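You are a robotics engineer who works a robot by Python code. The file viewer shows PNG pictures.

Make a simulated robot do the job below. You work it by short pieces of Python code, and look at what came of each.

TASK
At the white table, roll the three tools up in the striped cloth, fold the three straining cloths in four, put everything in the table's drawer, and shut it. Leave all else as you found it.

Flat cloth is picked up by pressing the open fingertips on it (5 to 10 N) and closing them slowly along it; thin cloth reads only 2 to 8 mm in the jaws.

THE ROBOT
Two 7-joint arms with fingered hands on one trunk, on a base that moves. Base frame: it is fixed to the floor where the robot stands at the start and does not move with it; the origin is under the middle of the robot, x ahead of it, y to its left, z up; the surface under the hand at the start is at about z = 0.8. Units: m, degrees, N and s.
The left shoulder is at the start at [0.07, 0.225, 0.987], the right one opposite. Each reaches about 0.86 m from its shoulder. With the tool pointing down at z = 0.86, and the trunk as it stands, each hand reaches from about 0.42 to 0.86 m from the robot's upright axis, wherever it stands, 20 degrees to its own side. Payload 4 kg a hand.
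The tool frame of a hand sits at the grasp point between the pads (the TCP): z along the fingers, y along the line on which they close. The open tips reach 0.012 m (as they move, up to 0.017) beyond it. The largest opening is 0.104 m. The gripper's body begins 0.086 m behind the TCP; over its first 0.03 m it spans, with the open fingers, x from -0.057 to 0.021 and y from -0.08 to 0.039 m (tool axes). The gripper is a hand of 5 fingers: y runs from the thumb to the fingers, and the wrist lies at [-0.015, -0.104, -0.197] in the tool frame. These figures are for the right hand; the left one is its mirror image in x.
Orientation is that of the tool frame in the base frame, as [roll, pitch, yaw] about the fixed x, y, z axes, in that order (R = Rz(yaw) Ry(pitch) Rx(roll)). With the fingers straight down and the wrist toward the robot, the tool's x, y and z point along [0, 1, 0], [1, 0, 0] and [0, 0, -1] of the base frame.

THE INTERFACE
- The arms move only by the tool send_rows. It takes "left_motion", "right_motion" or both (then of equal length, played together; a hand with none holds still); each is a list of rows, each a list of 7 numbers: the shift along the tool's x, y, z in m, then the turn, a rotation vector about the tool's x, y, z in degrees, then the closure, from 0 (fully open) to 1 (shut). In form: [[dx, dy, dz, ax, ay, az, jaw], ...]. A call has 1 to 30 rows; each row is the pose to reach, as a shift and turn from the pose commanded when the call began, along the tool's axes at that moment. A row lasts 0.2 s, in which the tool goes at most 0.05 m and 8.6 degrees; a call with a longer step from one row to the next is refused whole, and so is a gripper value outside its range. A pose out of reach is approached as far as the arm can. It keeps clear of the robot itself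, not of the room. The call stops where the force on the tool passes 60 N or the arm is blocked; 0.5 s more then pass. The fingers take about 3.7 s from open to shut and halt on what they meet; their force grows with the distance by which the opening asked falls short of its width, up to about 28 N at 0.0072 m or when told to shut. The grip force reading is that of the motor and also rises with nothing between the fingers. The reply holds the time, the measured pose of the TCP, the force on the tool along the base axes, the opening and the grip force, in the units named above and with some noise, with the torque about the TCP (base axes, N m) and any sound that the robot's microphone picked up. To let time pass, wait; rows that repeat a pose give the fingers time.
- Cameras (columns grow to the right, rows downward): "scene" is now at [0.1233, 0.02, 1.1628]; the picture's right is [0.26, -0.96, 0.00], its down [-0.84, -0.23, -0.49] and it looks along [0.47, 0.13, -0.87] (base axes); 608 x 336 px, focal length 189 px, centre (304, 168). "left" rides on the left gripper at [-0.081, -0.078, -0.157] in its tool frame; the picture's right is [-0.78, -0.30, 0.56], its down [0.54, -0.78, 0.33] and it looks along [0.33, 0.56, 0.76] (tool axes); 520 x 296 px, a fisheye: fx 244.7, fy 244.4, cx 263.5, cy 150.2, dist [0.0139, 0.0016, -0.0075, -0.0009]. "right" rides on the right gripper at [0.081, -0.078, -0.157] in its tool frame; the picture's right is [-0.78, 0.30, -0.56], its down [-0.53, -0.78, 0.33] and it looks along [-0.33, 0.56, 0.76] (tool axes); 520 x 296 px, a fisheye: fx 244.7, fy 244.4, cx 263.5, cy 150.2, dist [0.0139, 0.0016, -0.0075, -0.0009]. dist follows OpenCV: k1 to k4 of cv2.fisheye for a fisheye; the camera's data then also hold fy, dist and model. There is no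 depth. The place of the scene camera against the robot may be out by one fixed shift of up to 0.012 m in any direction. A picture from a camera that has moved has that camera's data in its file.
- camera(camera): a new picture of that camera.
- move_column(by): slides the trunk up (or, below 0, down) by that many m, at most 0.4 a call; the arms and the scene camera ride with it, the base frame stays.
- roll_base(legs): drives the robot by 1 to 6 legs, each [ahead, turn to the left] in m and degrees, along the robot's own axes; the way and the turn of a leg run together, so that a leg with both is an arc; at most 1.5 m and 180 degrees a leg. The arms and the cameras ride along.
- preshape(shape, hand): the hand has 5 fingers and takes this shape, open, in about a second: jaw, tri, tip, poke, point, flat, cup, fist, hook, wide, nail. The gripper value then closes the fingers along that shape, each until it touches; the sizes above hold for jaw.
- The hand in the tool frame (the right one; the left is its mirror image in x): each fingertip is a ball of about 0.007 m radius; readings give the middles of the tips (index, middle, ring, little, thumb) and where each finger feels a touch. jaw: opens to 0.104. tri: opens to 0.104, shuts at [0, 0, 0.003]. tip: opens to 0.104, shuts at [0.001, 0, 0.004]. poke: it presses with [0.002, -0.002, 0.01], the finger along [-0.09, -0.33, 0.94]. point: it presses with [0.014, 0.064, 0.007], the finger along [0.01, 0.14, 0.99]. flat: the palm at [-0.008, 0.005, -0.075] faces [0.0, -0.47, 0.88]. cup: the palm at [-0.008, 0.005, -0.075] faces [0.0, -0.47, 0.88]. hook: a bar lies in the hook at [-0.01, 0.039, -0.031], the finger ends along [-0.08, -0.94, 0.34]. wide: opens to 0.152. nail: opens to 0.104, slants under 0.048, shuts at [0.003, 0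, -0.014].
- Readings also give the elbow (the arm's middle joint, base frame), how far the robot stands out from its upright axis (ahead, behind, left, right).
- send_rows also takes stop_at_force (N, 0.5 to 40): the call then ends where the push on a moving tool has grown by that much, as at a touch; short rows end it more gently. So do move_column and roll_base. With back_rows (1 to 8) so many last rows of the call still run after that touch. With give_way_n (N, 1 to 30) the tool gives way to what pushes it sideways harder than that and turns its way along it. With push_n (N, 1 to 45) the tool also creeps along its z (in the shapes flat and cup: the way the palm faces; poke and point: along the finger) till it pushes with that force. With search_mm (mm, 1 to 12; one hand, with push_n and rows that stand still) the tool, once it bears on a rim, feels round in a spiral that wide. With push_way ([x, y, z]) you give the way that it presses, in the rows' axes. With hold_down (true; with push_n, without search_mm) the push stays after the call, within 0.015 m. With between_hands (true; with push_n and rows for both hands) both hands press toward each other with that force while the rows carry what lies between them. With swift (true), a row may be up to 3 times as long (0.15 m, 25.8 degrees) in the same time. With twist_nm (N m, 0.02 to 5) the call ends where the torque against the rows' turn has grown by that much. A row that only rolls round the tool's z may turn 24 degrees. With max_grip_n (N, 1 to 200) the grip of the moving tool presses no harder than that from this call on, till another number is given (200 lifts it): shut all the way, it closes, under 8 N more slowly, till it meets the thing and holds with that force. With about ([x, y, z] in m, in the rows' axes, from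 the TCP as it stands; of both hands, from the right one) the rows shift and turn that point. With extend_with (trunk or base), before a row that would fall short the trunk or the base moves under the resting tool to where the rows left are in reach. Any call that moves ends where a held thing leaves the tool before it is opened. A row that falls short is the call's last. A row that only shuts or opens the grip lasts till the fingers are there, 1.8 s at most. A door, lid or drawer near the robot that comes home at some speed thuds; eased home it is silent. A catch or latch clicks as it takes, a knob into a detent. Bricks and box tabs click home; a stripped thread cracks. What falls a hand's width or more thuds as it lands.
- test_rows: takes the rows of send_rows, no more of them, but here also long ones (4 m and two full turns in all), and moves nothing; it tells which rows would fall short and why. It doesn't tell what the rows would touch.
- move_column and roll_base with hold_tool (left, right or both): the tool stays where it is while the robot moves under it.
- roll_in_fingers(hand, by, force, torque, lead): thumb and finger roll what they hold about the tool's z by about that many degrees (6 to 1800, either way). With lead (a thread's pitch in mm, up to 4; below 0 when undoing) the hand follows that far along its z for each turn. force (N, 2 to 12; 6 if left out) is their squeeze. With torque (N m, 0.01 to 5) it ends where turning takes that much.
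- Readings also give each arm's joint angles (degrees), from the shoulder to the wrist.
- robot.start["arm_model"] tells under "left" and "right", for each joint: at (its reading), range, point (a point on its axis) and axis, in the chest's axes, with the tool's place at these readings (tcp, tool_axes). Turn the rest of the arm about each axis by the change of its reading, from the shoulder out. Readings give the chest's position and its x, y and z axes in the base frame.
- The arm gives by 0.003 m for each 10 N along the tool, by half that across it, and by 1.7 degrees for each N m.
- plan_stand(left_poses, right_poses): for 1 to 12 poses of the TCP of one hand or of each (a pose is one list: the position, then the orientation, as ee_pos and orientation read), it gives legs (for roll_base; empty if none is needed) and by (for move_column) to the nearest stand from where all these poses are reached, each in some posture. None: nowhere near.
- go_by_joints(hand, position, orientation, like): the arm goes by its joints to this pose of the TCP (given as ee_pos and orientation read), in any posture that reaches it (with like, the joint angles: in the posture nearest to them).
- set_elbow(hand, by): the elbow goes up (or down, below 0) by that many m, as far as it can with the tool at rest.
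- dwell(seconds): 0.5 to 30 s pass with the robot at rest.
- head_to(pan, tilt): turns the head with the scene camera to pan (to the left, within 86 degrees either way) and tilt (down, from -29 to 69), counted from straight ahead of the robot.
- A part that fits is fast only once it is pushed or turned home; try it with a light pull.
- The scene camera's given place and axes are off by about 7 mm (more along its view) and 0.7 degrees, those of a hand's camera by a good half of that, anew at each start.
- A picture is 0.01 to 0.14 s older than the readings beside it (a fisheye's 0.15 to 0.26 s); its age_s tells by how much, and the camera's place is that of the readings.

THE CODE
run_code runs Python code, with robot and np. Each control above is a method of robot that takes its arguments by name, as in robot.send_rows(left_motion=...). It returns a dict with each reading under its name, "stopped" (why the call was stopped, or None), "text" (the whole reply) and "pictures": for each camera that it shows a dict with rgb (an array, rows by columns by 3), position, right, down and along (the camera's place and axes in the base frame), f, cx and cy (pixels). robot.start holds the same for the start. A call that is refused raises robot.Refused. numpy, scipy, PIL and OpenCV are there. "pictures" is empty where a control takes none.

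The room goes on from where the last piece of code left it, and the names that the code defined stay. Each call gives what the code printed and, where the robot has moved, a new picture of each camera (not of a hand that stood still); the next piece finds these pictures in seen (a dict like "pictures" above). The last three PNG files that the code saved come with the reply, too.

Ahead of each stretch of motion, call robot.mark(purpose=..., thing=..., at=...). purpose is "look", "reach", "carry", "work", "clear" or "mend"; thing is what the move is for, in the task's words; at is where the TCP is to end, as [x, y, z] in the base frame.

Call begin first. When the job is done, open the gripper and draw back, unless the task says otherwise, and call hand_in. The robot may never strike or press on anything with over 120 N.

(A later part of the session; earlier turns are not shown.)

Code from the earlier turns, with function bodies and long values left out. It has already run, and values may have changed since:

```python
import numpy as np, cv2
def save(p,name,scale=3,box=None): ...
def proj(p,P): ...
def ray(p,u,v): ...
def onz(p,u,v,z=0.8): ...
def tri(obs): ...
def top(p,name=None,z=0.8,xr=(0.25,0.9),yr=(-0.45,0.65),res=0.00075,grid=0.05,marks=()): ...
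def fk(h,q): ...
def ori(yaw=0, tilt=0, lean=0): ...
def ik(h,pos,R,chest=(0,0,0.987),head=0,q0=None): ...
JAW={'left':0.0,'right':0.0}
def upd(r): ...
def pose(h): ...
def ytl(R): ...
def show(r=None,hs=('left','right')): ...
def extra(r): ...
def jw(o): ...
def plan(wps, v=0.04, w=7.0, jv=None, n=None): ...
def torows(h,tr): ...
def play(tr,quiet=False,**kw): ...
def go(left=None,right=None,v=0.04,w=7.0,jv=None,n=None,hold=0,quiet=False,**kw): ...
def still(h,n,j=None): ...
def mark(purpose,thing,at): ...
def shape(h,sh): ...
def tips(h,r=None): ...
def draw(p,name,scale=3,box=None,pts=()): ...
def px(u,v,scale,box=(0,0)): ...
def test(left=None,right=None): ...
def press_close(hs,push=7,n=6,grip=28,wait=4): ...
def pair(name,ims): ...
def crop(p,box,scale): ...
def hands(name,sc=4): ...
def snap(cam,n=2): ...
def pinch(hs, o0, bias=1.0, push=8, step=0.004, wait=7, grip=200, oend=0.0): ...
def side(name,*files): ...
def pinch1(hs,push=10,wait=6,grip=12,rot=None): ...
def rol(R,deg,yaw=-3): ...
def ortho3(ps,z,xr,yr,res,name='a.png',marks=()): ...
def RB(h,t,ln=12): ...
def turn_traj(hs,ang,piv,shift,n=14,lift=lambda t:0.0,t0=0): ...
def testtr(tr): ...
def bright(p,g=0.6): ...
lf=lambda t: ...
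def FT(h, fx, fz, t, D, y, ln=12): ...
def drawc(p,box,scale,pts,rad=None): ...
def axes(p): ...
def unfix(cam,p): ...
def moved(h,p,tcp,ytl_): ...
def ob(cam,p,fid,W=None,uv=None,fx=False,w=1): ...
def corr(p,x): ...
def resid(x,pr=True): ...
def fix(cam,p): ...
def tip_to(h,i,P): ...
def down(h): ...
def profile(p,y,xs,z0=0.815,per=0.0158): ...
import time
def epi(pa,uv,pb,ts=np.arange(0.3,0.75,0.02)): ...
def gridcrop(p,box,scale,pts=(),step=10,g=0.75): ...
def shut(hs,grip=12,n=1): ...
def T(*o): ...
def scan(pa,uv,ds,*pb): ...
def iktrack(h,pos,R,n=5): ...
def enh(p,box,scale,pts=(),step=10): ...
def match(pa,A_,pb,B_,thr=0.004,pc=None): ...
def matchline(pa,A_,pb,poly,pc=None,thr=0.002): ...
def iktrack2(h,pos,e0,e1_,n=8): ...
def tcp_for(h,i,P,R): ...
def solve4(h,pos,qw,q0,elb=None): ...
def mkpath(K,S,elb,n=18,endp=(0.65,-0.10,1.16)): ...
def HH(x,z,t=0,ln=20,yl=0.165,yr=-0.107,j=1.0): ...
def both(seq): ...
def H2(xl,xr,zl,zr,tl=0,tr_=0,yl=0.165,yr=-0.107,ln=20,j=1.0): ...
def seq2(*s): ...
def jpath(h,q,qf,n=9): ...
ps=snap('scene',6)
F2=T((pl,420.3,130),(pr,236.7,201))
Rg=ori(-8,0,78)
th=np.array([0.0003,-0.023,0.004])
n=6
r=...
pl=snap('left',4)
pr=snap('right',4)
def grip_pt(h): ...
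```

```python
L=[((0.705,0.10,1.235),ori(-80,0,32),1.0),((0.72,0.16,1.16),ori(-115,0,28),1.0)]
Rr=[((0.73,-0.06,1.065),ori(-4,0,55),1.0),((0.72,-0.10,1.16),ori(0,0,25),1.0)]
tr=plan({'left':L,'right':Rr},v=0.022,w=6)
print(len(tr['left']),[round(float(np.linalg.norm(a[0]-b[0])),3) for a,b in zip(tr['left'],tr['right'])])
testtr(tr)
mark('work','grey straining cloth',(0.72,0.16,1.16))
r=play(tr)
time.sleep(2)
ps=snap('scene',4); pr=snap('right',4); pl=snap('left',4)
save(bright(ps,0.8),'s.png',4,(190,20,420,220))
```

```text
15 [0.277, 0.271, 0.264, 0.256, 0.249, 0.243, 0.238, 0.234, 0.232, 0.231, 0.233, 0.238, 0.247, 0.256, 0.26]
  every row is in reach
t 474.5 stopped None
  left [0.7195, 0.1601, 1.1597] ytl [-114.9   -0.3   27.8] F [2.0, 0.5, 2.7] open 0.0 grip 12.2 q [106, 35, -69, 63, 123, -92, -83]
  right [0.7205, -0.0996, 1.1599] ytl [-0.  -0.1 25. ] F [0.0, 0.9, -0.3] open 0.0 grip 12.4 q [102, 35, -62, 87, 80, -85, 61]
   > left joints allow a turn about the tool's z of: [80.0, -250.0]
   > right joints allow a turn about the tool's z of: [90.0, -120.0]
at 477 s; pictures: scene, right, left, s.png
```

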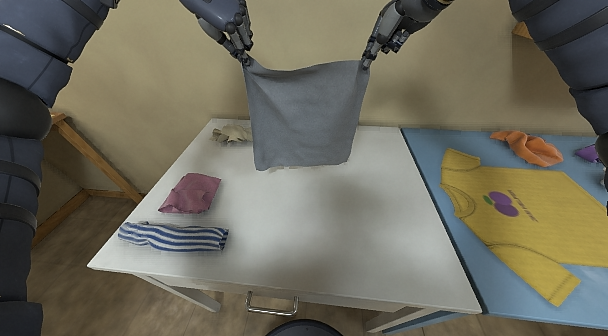

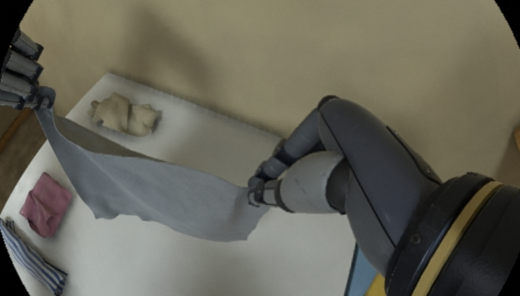

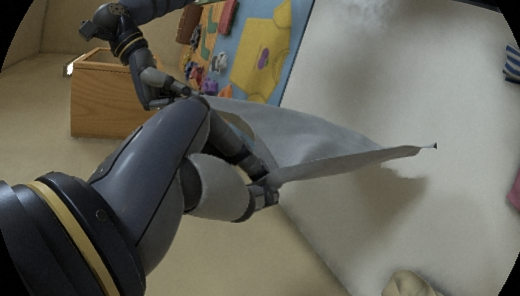

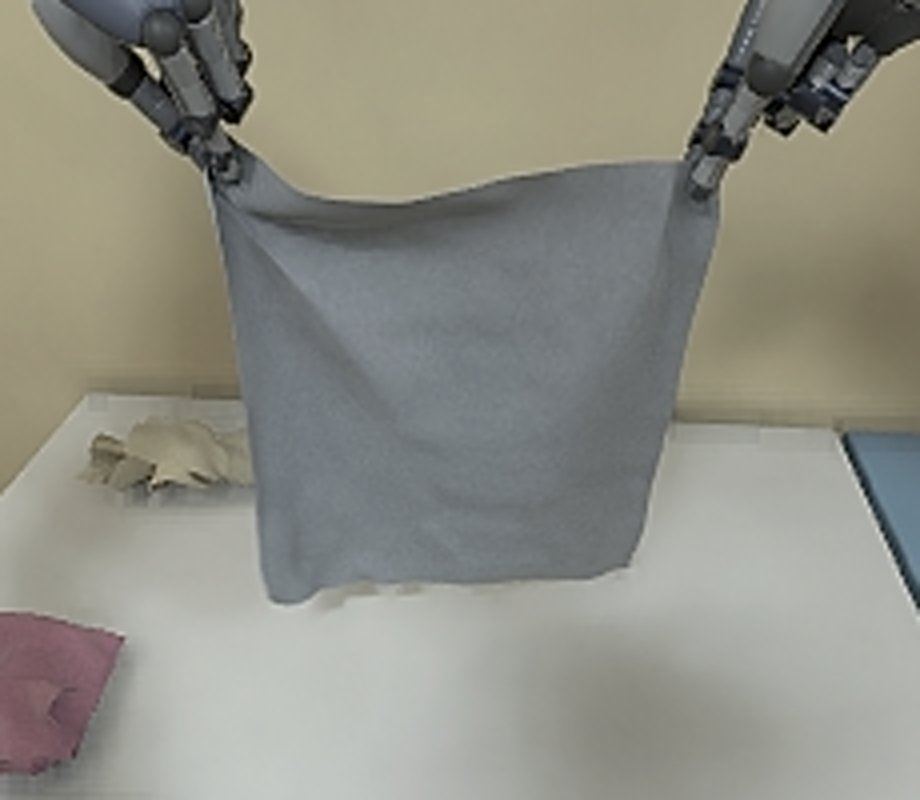

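```python
G=grip_pt('left'); T((ps,258,170.5),(pl,437,146),(pr,97,218.5)); G=grip_pt('right'); T((ps,347.5,162),(pr,246,239))
for yw,ln in [(-135,42),(-145,48)]:
  L=[((0.755,0.166,1.125),ori(yw,0,ln)),((0.70,0.166,1.06),ori(yw,0,ln)),((0.56,0.166,0.935),ori(-120,0,25)),((0.66,0.166,0.88),ori(-100,-15,5)),((0.735,0.166,0.82),ori(-85,-30,0))]
  Rr=[((0.755,-0.108,1.125),ori(0,0,25)),((0.70,-0.108,1.06),ori(0,0,22)),((0.56,-0.108,0.935),ori(0,-3,20)),((0.66,-0.108,0.88),rol(ori(0,0,20),12,0)),((0.735,-0.108,0.82),rol(ori(0,0,20),28,0))]
  test(left=L,right=Rr)
```

```text
[0.657 0.171 0.878] [0.005 0.003 0.004] dist 0.285
[ 0.747 -0.117  0.844] [0.002 0.002] dist 0.314
  every row is in reach
  every row is in reach
at 477 s; pictures: scene
```

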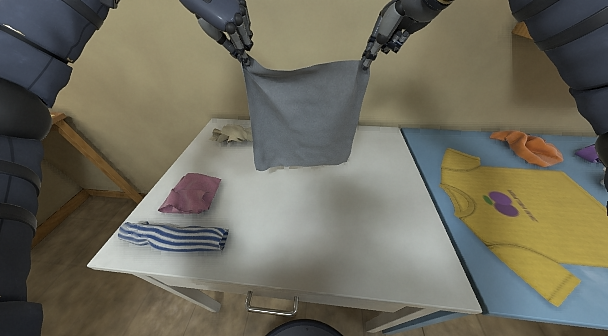

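```python
r=go(left=[((0.755,0.168,1.13),ori(-145,0,48),1.0)],right=[((0.76,-0.108,1.135),ori(0,0,22),1.0)],v=0.02,w=6)
time.sleep(2)
ps=snap('scene',4); pr=snap('right',4); pl=snap('left',4)
save(bright(ps,0.8),'s.png',4,(190,20,420,220))
```

```text
t 479.2 stopped None
  left [0.7551, 0.1679, 1.1296] ytl [-145.3    0.2   47.9] F [1.9, -0.8, 2.0] open 0.0 grip 12.2 q [98, 29, -61, 41, 130, -105, -129]
  right [0.7599, -0.1082, 1.1348] ytl [ 0.2 -0.2 22. ] F [0.6, 0.8, 0.6] open 0.0 grip 11.8 q [100, 32, -64, 80, 78, -83, 54]
   > left joints allow a turn about the tool's z of: [50.0, -100.0]
   > right joints allow a turn about the tool's z of: [90.0, -100.0]
at 481 s; pictures: scene, right, left, s.png
```

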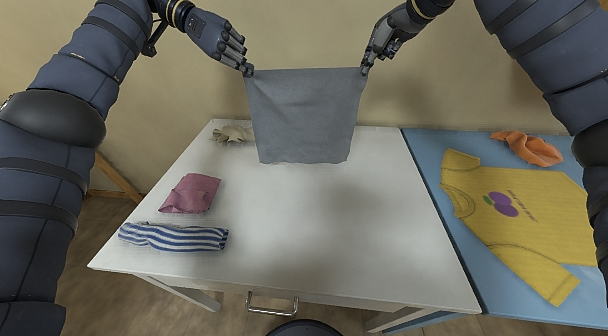

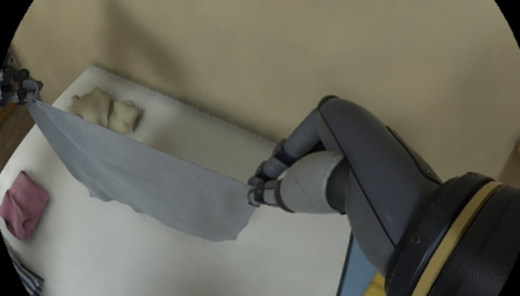

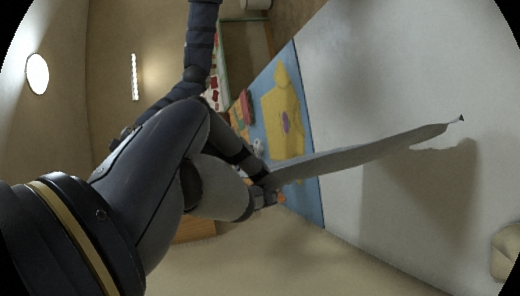

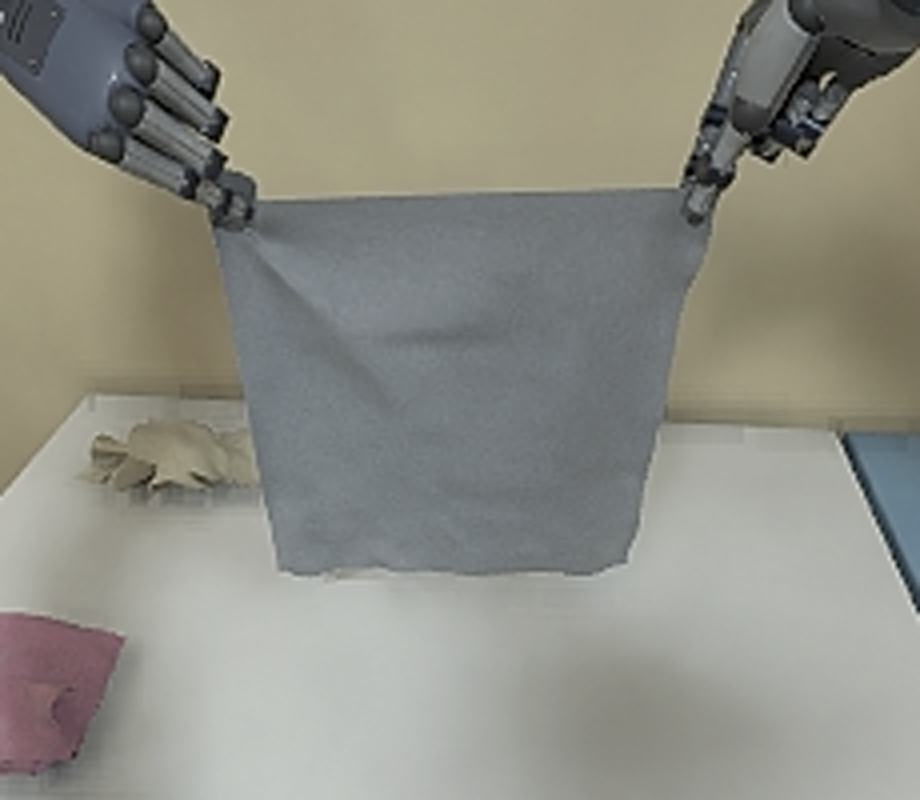

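```python
L=[((0.715,0.168,1.095),ori(-145,0,48),1.0),((0.655,0.168,1.045),ori(-145,0,46),1.0),((0.56,0.168,0.938),ori(-135,0,35),1.0)]
Rr=[((0.718,-0.108,1.105),ori(0,0,22),1.0),((0.657,-0.108,1.055),ori(0,0,22),1.0),((0.56,-0.108,0.945),ori(0,-3,20),1.0)]
tr=plan({'left':L,'right':Rr},v=0.024,w=5); testtr(tr)
mark('work','grey straining cloth',(0.56,0.168,0.938))
r=play(tr)
time.sleep(1)
ps=snap('scene',6); pl=snap('left',4); pr=snap('right',4)
save(bright(ps,0.8),'s.png',4,(190,90,420,260))
ortho3([ps,pl,pr],0.802,(0.52,0.82),(-0.17,0.26),0.0007,'a.png')
```

```text
every row is in reach
t 483.9 stopped None
  left [0.561, 0.167, 0.938] ytl [-134.6   -0.1   35.4] F [1.0, 0.3, 2.8] open 0.0 grip 11.6 q [73, 66, -66, 114, 126, -70, -104]
  right [0.5589, -0.1073, 0.9458] ytl [-0.2 -2.6 20. ] F [2.1, 0.7, 0.8] open 0.0 grip 11.9 q [81, 56, -71, 139, 57, -78, 90]
   > left joints allow a turn about the tool's z of: [120.0, -70.0]
   > right joints allow a turn about the tool's z of: [90.0, -250.0]
at 484 s; pictures: scene, right, left, s.png, a.png
```

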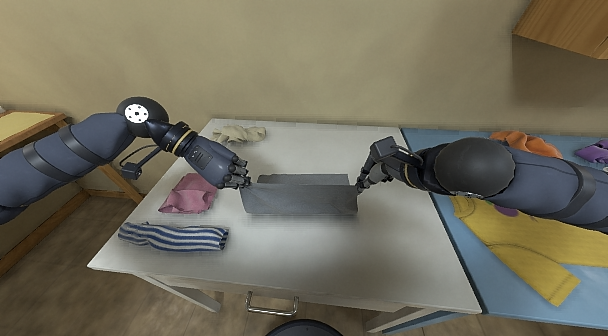

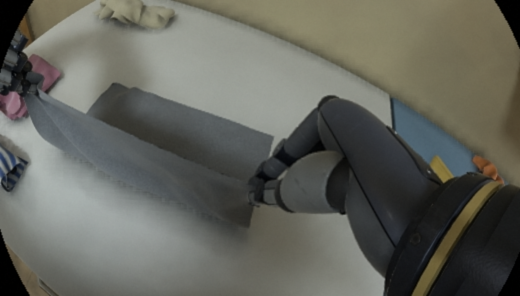

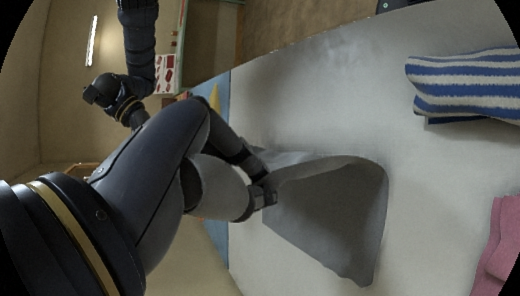

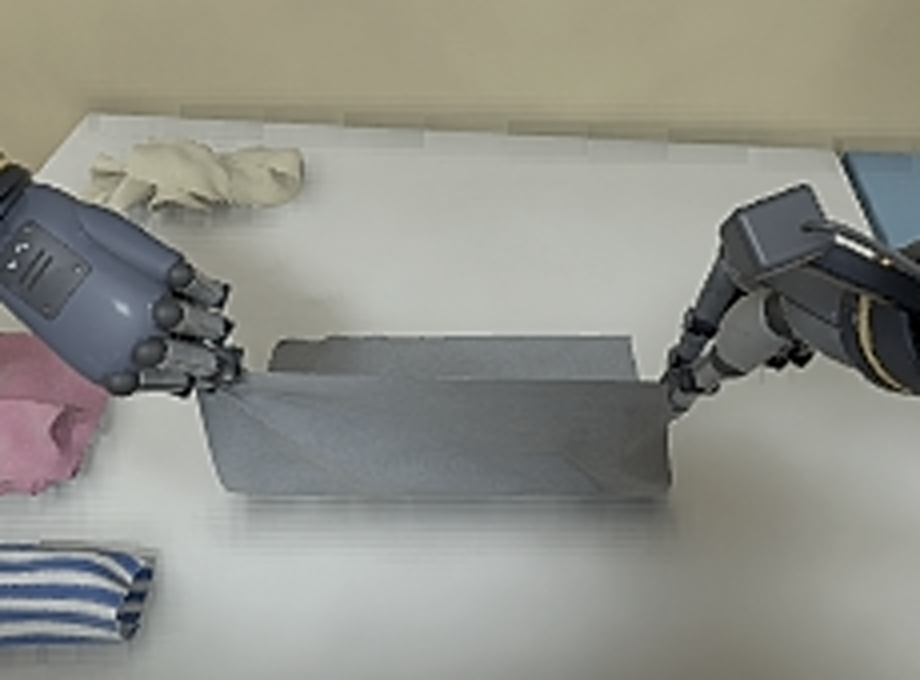

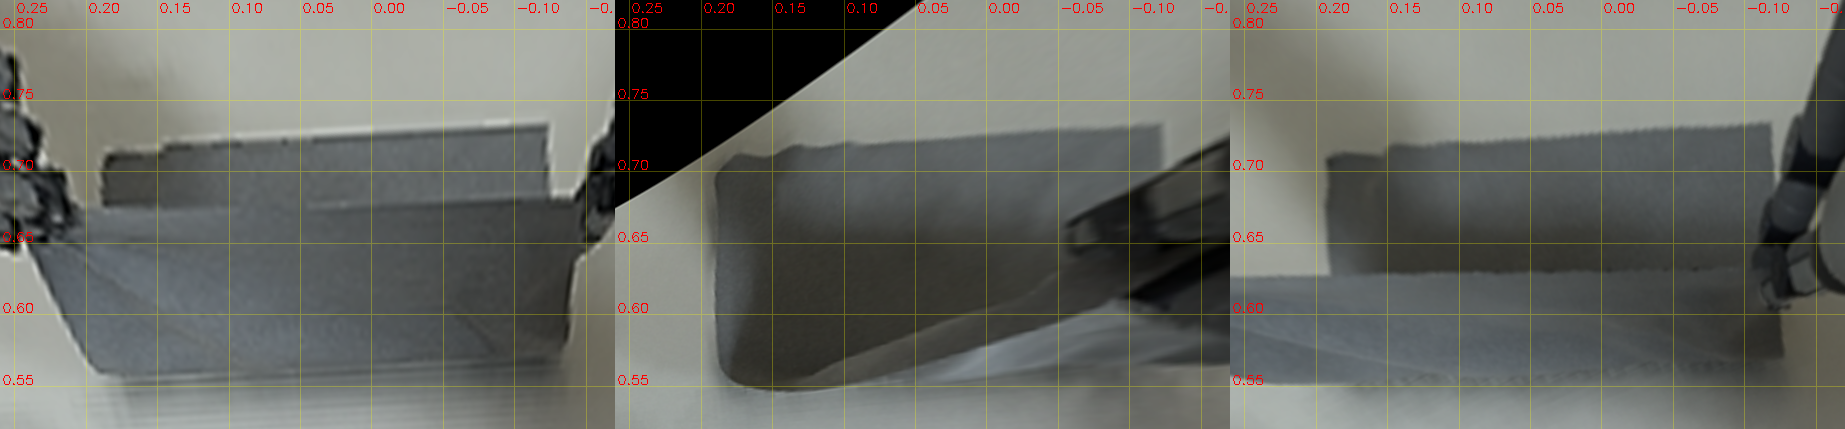

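```python
L=[((0.615,0.169,0.915),ori(-122,-8,22),1.0),((0.668,0.170,0.866),ori(-108,-22,8),1.0),((0.692,0.171,0.832),ori(-100,-30,0),1.0)]
Rr=[((0.625,-0.107,0.92),rol(ori(0,0,20),6,0),1.0),((0.685,-0.106,0.868),rol(ori(0,0,20),17,0),1.0),((0.713,-0.105,0.832),rol(ori(0,0,20),25,0),1.0)]
tr=plan({'left':L,'right':Rr},v=0.02,w=5); testtr(tr)
mark('work','grey straining cloth',(0.695,0.171,0.82))
r=play(tr)
ps=snap('scene',6); pl=snap('left',4); pr=snap('right',4)
save(bright(pl,0.6),'l.png',4,(200,30,480,296)); save(bright(pr,0.6),'r.png',4,(0,30,320,296))
ortho3([ps,pl,pr],0.803,(0.52,0.82),(-0.17,0.26),0.0007,'a.png')
```

```text
every row is in reach
t 487.2 stopped None
  left [0.6916, 0.1711, 0.8322] ytl [-100.   -30.    -0.2] F [0.8, 1.2, 1.3] open 0.0 grip 11.9 q [67, 39, -70, 58, 140, -83, -93]
  right [0.7132, -0.1052, 0.8327] ytl [ 0.2 24.8 19.8] F [1.3, 2.0, 2.1] open 0.0 grip 12.1 q [76, 35, -76, 83, 79, -73, 56]
   > left joints allow a turn about the tool's z of: [70.0, -70.0]
   > right joints allow a turn about the tool's z of: [90.0, -100.0]
at 487 s; pictures: scene, right, left, l.png, r.png, a.png
```

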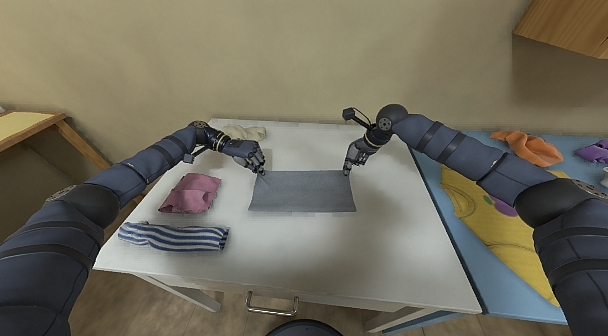

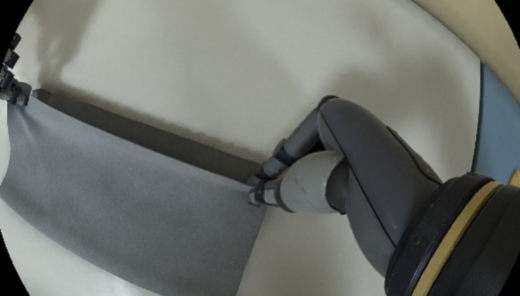

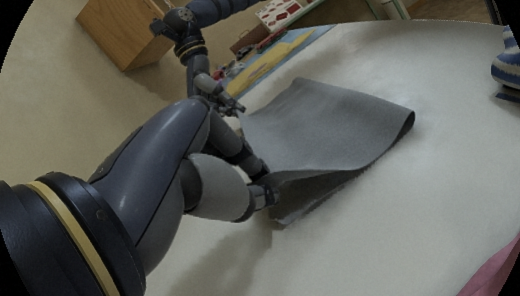

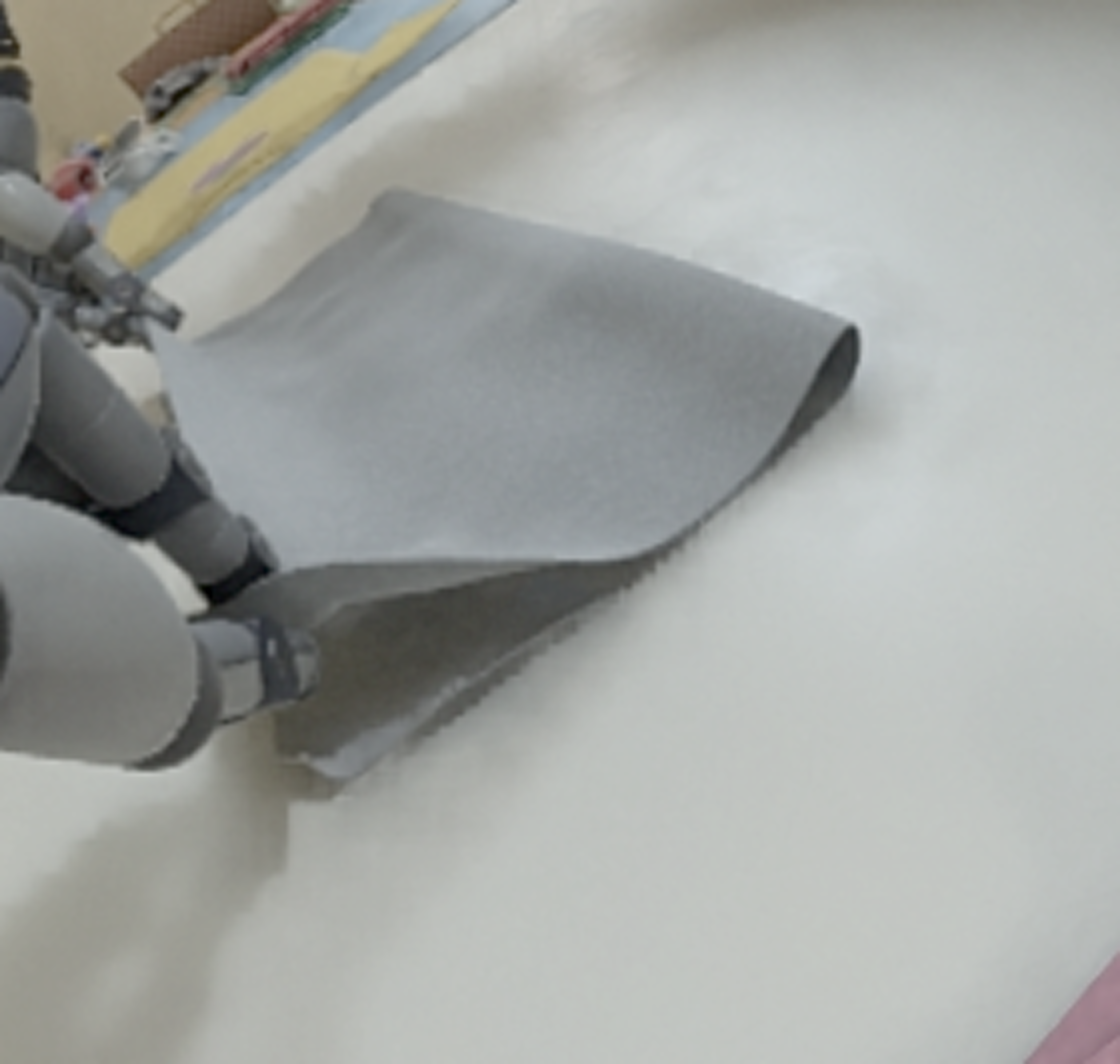

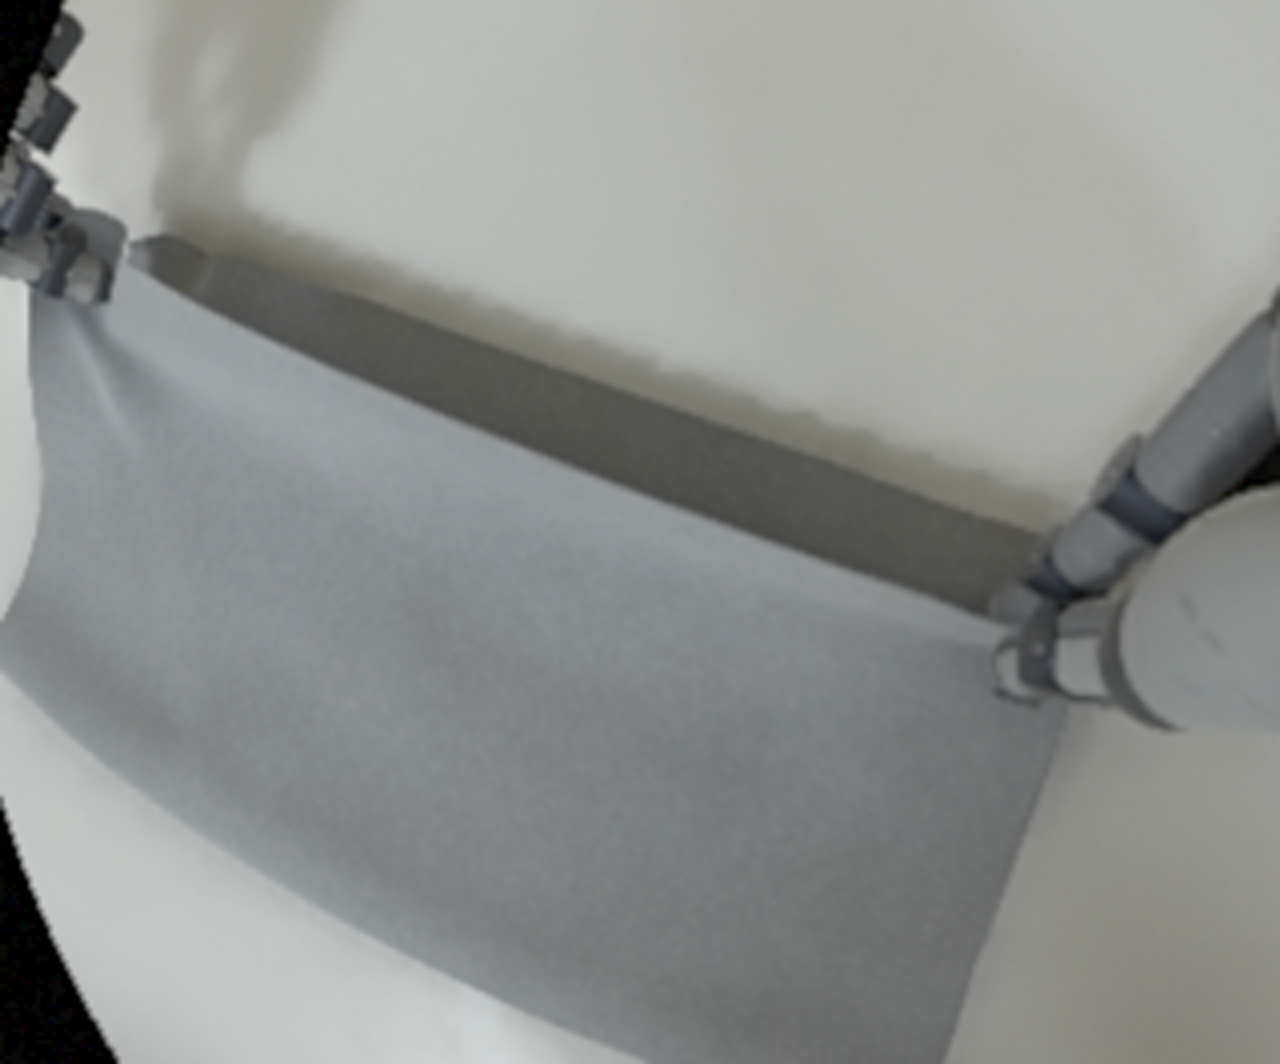

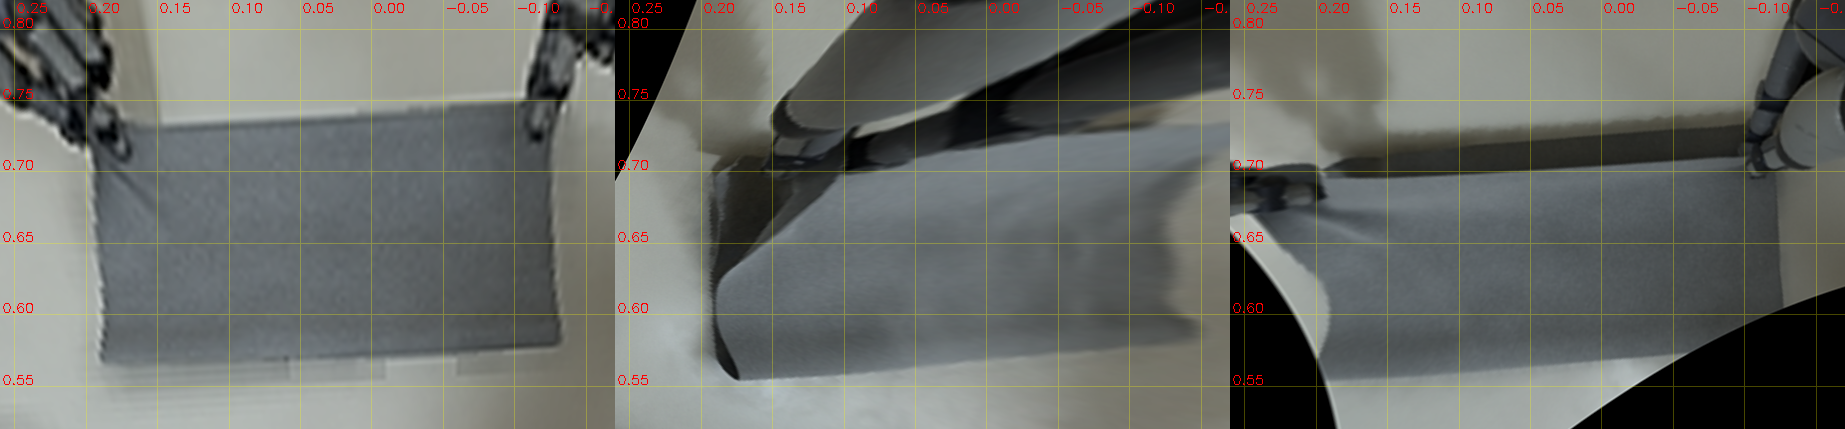

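```python
RLf=ori(-100,-32,0); RRf=rol(ori(0,0,20),27,0)
r=go(left=[((0.696,0.171,0.821),RLf,1.0)],right=[((0.718,-0.105,0.820),RRf,1.0)],v=0.01,w=4)
mark('clear','grey straining cloth',(0.69,0.22,0.90))
r=upd(robot.send_rows(left_motion=still('left',1,jw(0.016)),right_motion=still('right',1,jw(0.016))))
L=[((0.70,0.19,0.826),RLf,jw(0.028)),((0.70,0.215,0.85),ori(-98,-24,0),jw(0.04)),((0.65,0.19,0.91),ori(-92,-8,6),jw(0.054))]
Rr=[((0.733,-0.117,0.826),RRf,jw(0.028)),((0.745,-0.14,0.85),rol(ori(8,0,18),18,0),jw(0.04)),((0.725,-0.13,0.91),ori(45,0,12),jw(0.054))]
r=go(left=L,right=Rr,v=0.02,w=6,jv=0.055)
ps=snap('scene',6); pl=snap('left',4); pr=snap('right',4)
ortho3([ps,pl,pr],0.804,(0.52,0.78),(-0.17,0.24),0.00066,'a.png')
print([l for l in r['text'].split('\n') if 'stands out' in l])
```

```text
t 488.3 stopped None
  left [0.6963, 0.1709, 0.8204] ytl [-100.3  -31.6    0.4] F [1.5, 0.5, 3.4] open 0.0 grip 11.7 q [65, 38, -69, 54, 140, -84, -96]
  right [0.7187, -0.1051, 0.8201] ytl [ 0.1 26.9 20.3] F [0.2, 1.2, 1.7] open 0.0 grip 11.5 q [75, 33, -76, 79, 80, -73, 54]
   > left joints allow a turn about the tool's z of: [40.0, -70.0]
   > right joints allow a turn about the tool's z of: [90.0, -90.0]
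t 492.9 stopped None
  left [0.651, 0.19, 0.9105] ytl [-92.2  -8.2   5.8] F [0.3, 2.0, 1.8] open 0.0528 grip 0.1 q [82, 56, -77, 93, 122, -67, -63]
  right [0.725, -0.1301, 0.91] ytl [44.8  0.  11.9] F [1.2, -0.2, 1.1] open 0.0525 grip 0.1 q [77, 41, -67, 85, 91, -67, -1]
   > left joints allow a turn about the tool's z of: [130.0, -200.0]
   > right joints allow a turn about the tool's z of: [160.0, -80.0]
['stands out: [0.68, 0.27, 0.56, 0.5]']
at 493 s; pictures: scene, right, left, a.png
```

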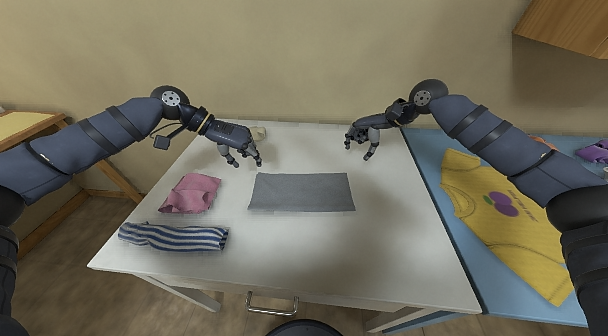

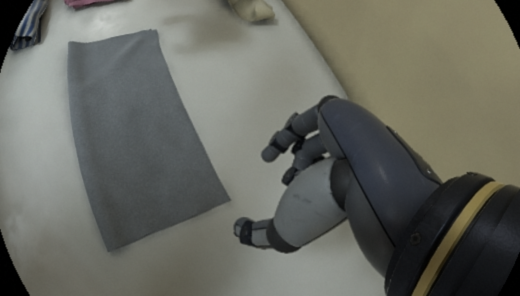

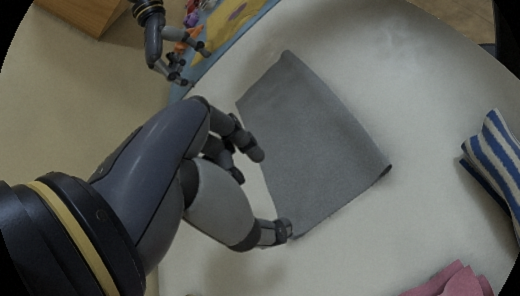

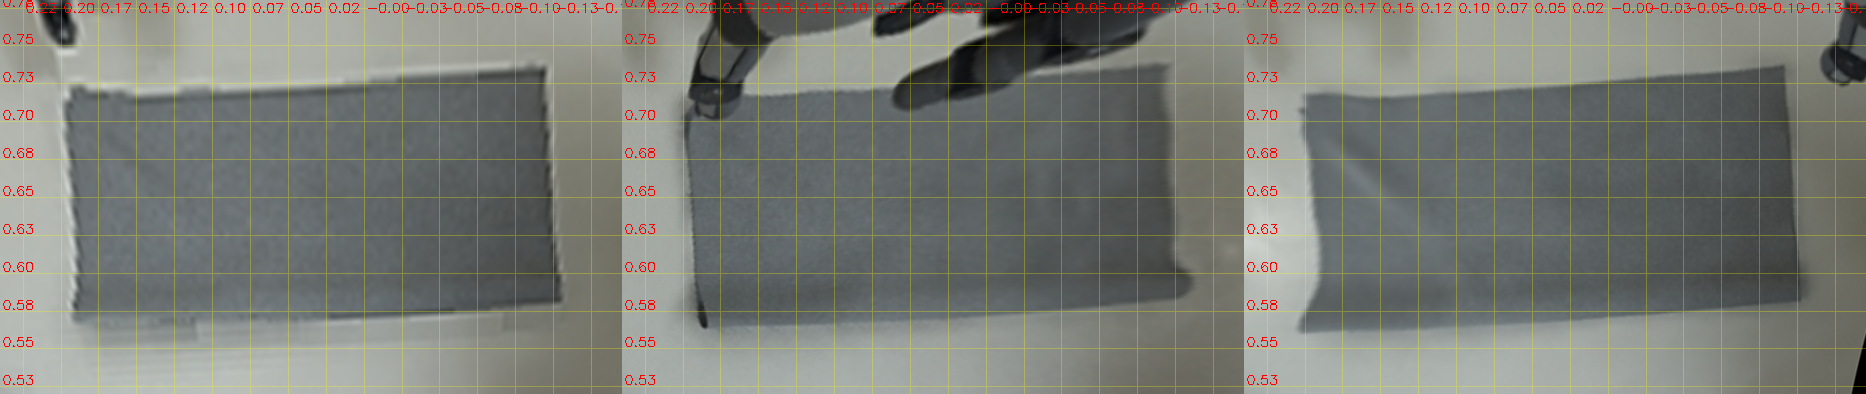

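```python
SPH=np.array([[0.081,-0.078,-0.157,0.035],[0.09,-0.09,-0.175,0.035],[-0.015,-0.104,-0.197,0.055],[-0.018,-0.065,-0.15,0.042],[-0.018,-0.03,-0.115,0.042],[-0.018,0.005,-0.085,0.04],[0.005,0.05,-0.04,0.013],[0.002,0.03,0,0.009],[0,-0.055,-0.06,0.02],[0,-0.03,0,0.009],[-0.038,0.03,-0.06,0.02]])
def sph(h,p,R): return R.apply(SPH[:,:3]*([1,1,1] if h=='right' else [-1,1,1]))+np.array(p)
def gap(tr):
    out=[]
    for a,b in zip(tr['left'],tr['right']):
        A,B=sph('left',a[0],a[1]),sph('right',b[0],b[1])
        out.append((np.linalg.norm(A[:,None]-B[None],axis=2)-SPH[:,3][:,None]-SPH[:,3][None]).min())
    return np.round(out,3)
RL=ori(-87,0.2,10); RR=ori(93,0.2,10); j=jw(0.055)
PLn=np.array([0.599,0.033,0.8185]); PRf=np.array([0.701,0.0388,0.8185])
tr=plan({'left':[(PLn+[0,0.04,0.06],RL,j),(PLn+[0,0.002,0.025],RL,j),(PLn,RL,j)],'right':[(PRf+[0.005,-0.045,0.06],ori(85,0,10),j),(PRf+[0,-0.002,0.025],RR,j),(PRf,RR,j)]},v=0.025,w=7)
print(gap(tr)); testtr(tr)
# the later laying path
dn=np.array([-0.15,0,0])
Lw=[(PLn+[0,0,0.165],RL),((0.47,-0.15,0.975),ori(-90,3,10)),((0.45,-0.24,0.87),ori(-90,18,10)),((0.45,-0.305,0.822),ori(-90,25,10))]
Rw=[(PRf+[0,0,0.165],RR),((0.572,-0.15,0.975),ori(90,-3,10)),((0.552,-0.24,0.87),ori(90,-22,10)),((0.552,-0.305,0.822),ori(90,-32,10))]
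test(left=[(PLn,RL)]+Lw,right=[(PRf,RR)]+Rw)
print(gap({'left':Lw,'right':Rw}))
```

```text
[0.234 0.201 0.159 0.122 0.09  0.066 0.055 0.049 0.046 0.044 0.044]
  every row is in reach
  left hand would fall short: row 5 (row 5: the arm would meet the robot's body; short by 0.066 m and 5.0 degrees; no clear posture reaches the last pose from here; it does with the tool turned by [-30.0, 2.0, -5.0] degrees about the base axes; with extend_with the robot looks for a place from which the rows are in reach)
[0.044 0.044 0.048 0.051]
at 493 s; pictures: scene
```

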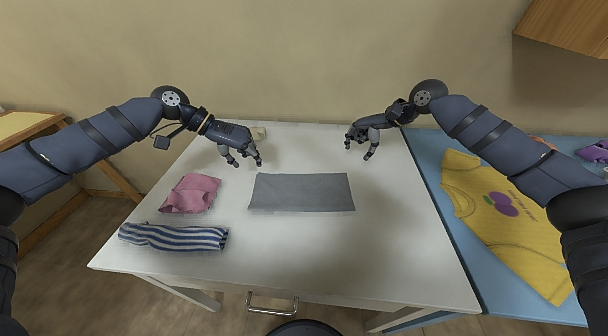

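```python
mark('reach','grey straining cloth',PLn)
r=play(tr)
print(tips('left')[[0,4]],tips('right')[[0,4]])
r=upd(robot.send_rows(left_motion=still('left',7),right_motion=still('right',7),push_n=12)); show(r); print(tips('left')[[0,4]],tips('right')[[0,4]])
r=pinch1(['left','right'],wait=0,grip=14,push=12)
pl=snap('left',4); pr=snap('right',4); ps=snap('scene',4)
save(bright(pl,0.7),'l.png',3,(120,30,470,296)); save(bright(pr,0.7),'r.png',3,(50,30,400,296)); save(bright(ps,0.7),'s.png',7,(240,140,370,225))
```

```text
t 495.4 stopped None
  left [0.599, 0.0334, 0.8182] ytl [-86.8   0.   10.1] F [0.0, -1.4, 1.3] open 0.0541 grip 0.1 q [80, 40, -91, 110, 83, -48, -21]
  right [0.7007, 0.039, 0.8186] ytl [93.2  0.4 10.1] F [-0.2, 0.2, 1.0] open 0.0541 grip 0.1 q [73, 8, -69, 52, 100, -79, -51]
   > left joints allow a turn about the tool's z of: [170.0, -160.0]
   > right joints allow a turn about the tool's z of: [170.0, -20.0]
[[ 0.602 -0.001  0.814]
 [ 0.598  0.068  0.816]] [[0.699 0.073 0.815]
 [0.702 0.004 0.816]]
t 497.3 stopped None
  left [0.6002, 0.0326, 0.8124] ytl [-86.8  -0.2  10.5] F [0.3, 0.6, 13.5] open 0.0551 grip 0.0 q [80, 40, -91, 110, 82, -47, -21]
  right [0.6983, 0.0394, 0.8128] ytl [93.1  0.2  9.7] F [4.1, 0.7, 11.3] open 0.0558 grip 0.0 q [72, 8, -69, 52, 100, -78, -52]
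[[ 0.604 -0.001  0.808]
 [ 0.599  0.067  0.81 ]] [[0.696 0.073 0.809]
 [0.7   0.004 0.81 ]]
t 501.4 stopped None
  left [0.5994, 0.0336, 0.811] ytl [-86.8   0.4  10.3] F [0.6, 3.1, 10.8] open 0.002 grip 13.5 q [80, 39, -92, 109, 82, -48, -21]
  right [0.6969, 0.0388, 0.8115] ytl [93.1  0.6  9.8] F [1.4, -1.2, 11.7] open 0.0013 grip 14.0 q [72, 8, -69, 53, 99, -78, -52]
   > left_touch: [-, -, -, -, [-0.0006, -0.0258, 0.0108]]
   > left joints allow a turn about the tool's z of: [170.0, -110.0]
   > right joints allow a turn about the tool's z of: [110.0, -20.0]
left [-0.0042, -0.0093, 0.0002] [0.0024, -0.022, 0.0024] [1.84, 2.35, 9.86]
right [0.0034, -0.0057, 0.0004] [0.0011, -0.0209, 0.0034] [1.2, -1.29, 11.76]
at 501 s; pictures: scene, right, left, l.png, r.png, s.png
```

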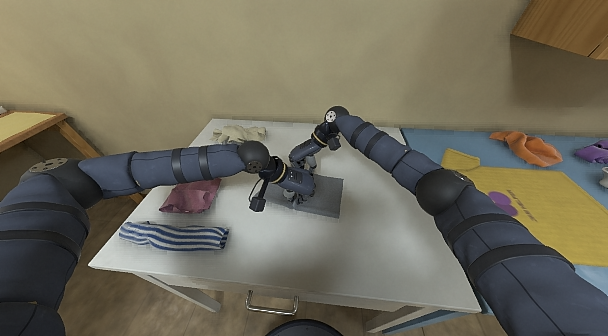

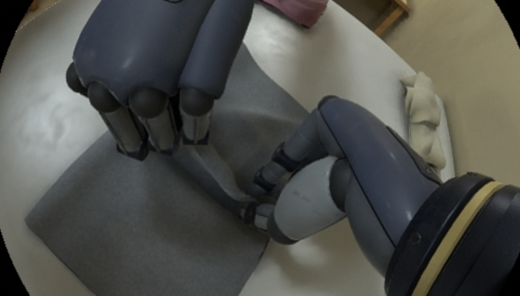

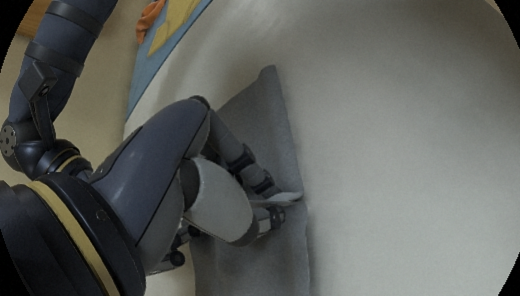

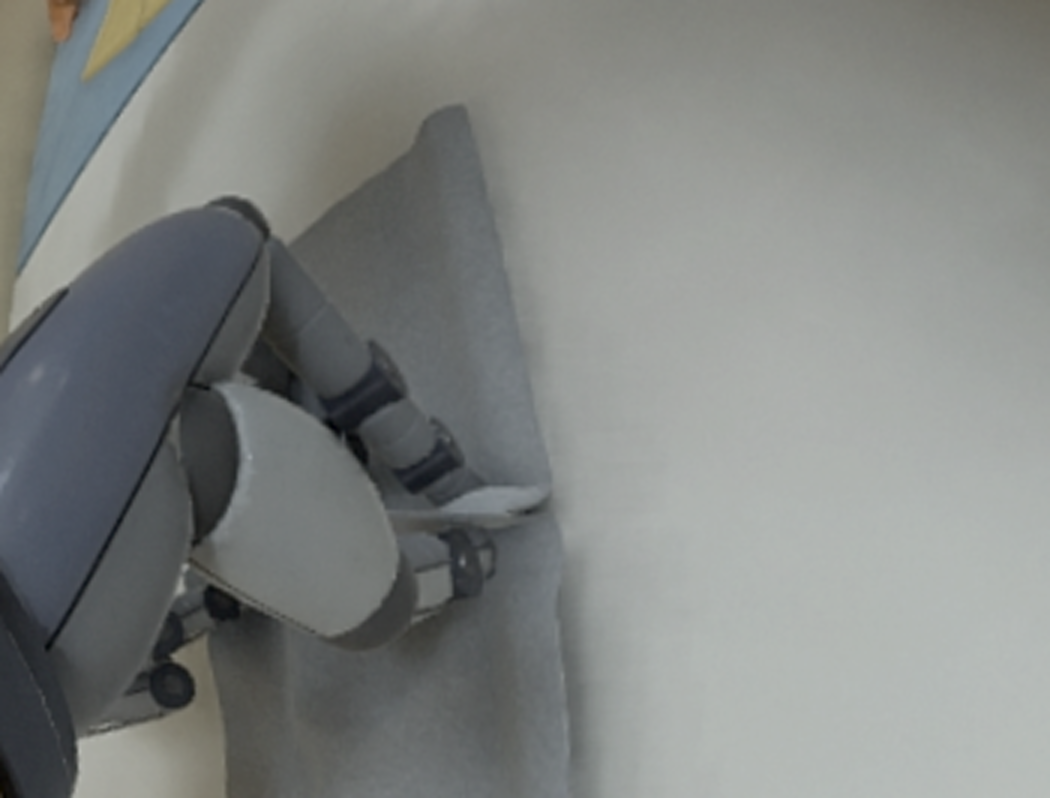

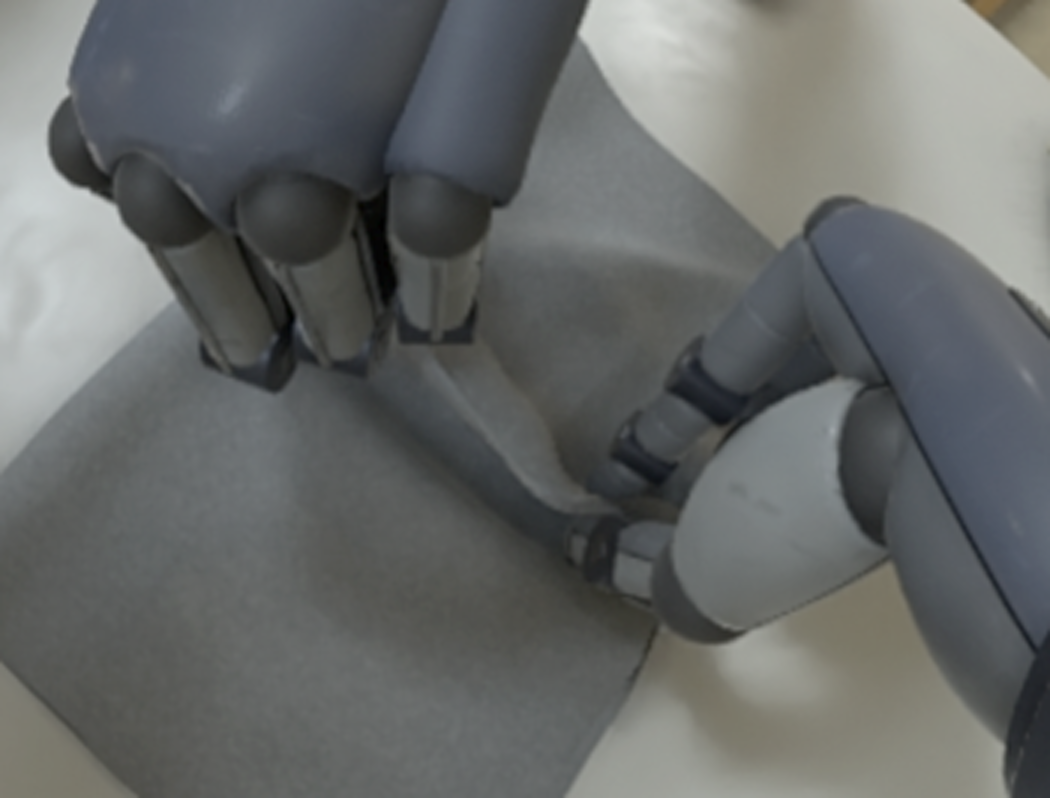

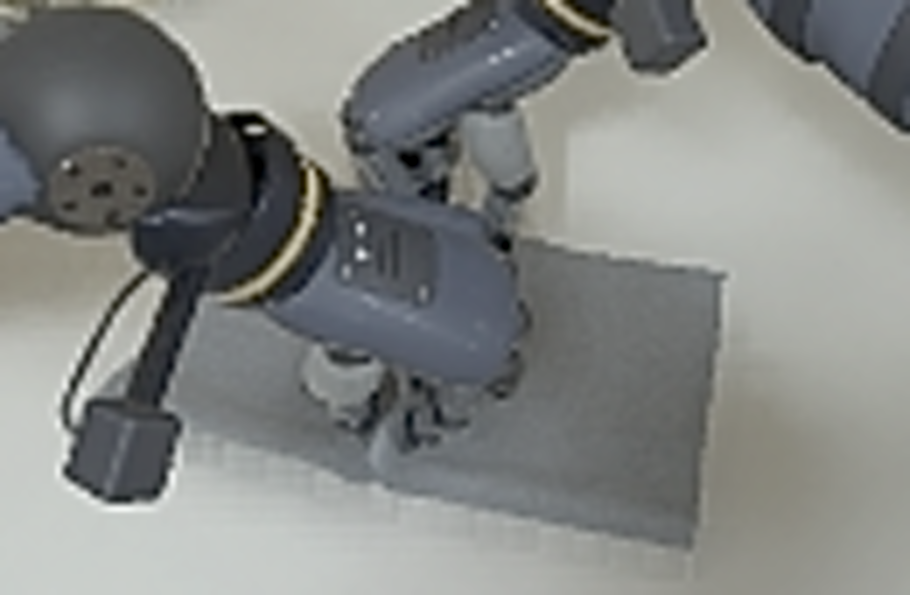

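```python
mark('work','grey straining cloth',PLn+[0,0,0.165])
r=go(left=[(PLn+[0.002,0,0.06],RL,1.0)],right=[(PRf+[-0.003,0,0.06],RR,1.0)],v=0.015)
for h in ('left','right'): print(r[h+'_fingertips'][0],r[h+'_fingertips'][4])
pl=snap('left',4); pr=snap('right',4); ps=snap('scene',4)
save(bright(pl,0.7),'l.png',3,(120,30,470,296)); save(bright(pr,0.7),'r.png',3,(50,30,400,296)); save(bright(ps,0.7),'s.png',7,(240,130,370,225))
```

```text
t 503.2 stopped None
  left [0.6029, 0.0334, 0.8719] ytl [-87.4   0.1   9.5] F [2.6, 0.9, -2.1] open 0.001 grip 6.5 q [85, 40, -87, 110, 90, -54, -22]
  right [0.6994, 0.0386, 0.8713] ytl [93.1 -0.3 10.2] F [0.6, 0.1, -0.6] open 0.0007 grip 13.6 q [77, 8, -66, 55, 101, -82, -47]
   > left joints allow a turn about the tool's z of: [170.0, -160.0]
   > right joints allow a turn about the tool's z of: [120.0, -30.0]
[-0.003, -0.0053, 0.0016] [0.0024, -0.0199, 0.0024]
[0.0027, -0.0049, 0.0013] [0.0017, -0.0195, 0.0025]
at 504 s; pictures: scene, right, left, l.png, r.png, s.png
```

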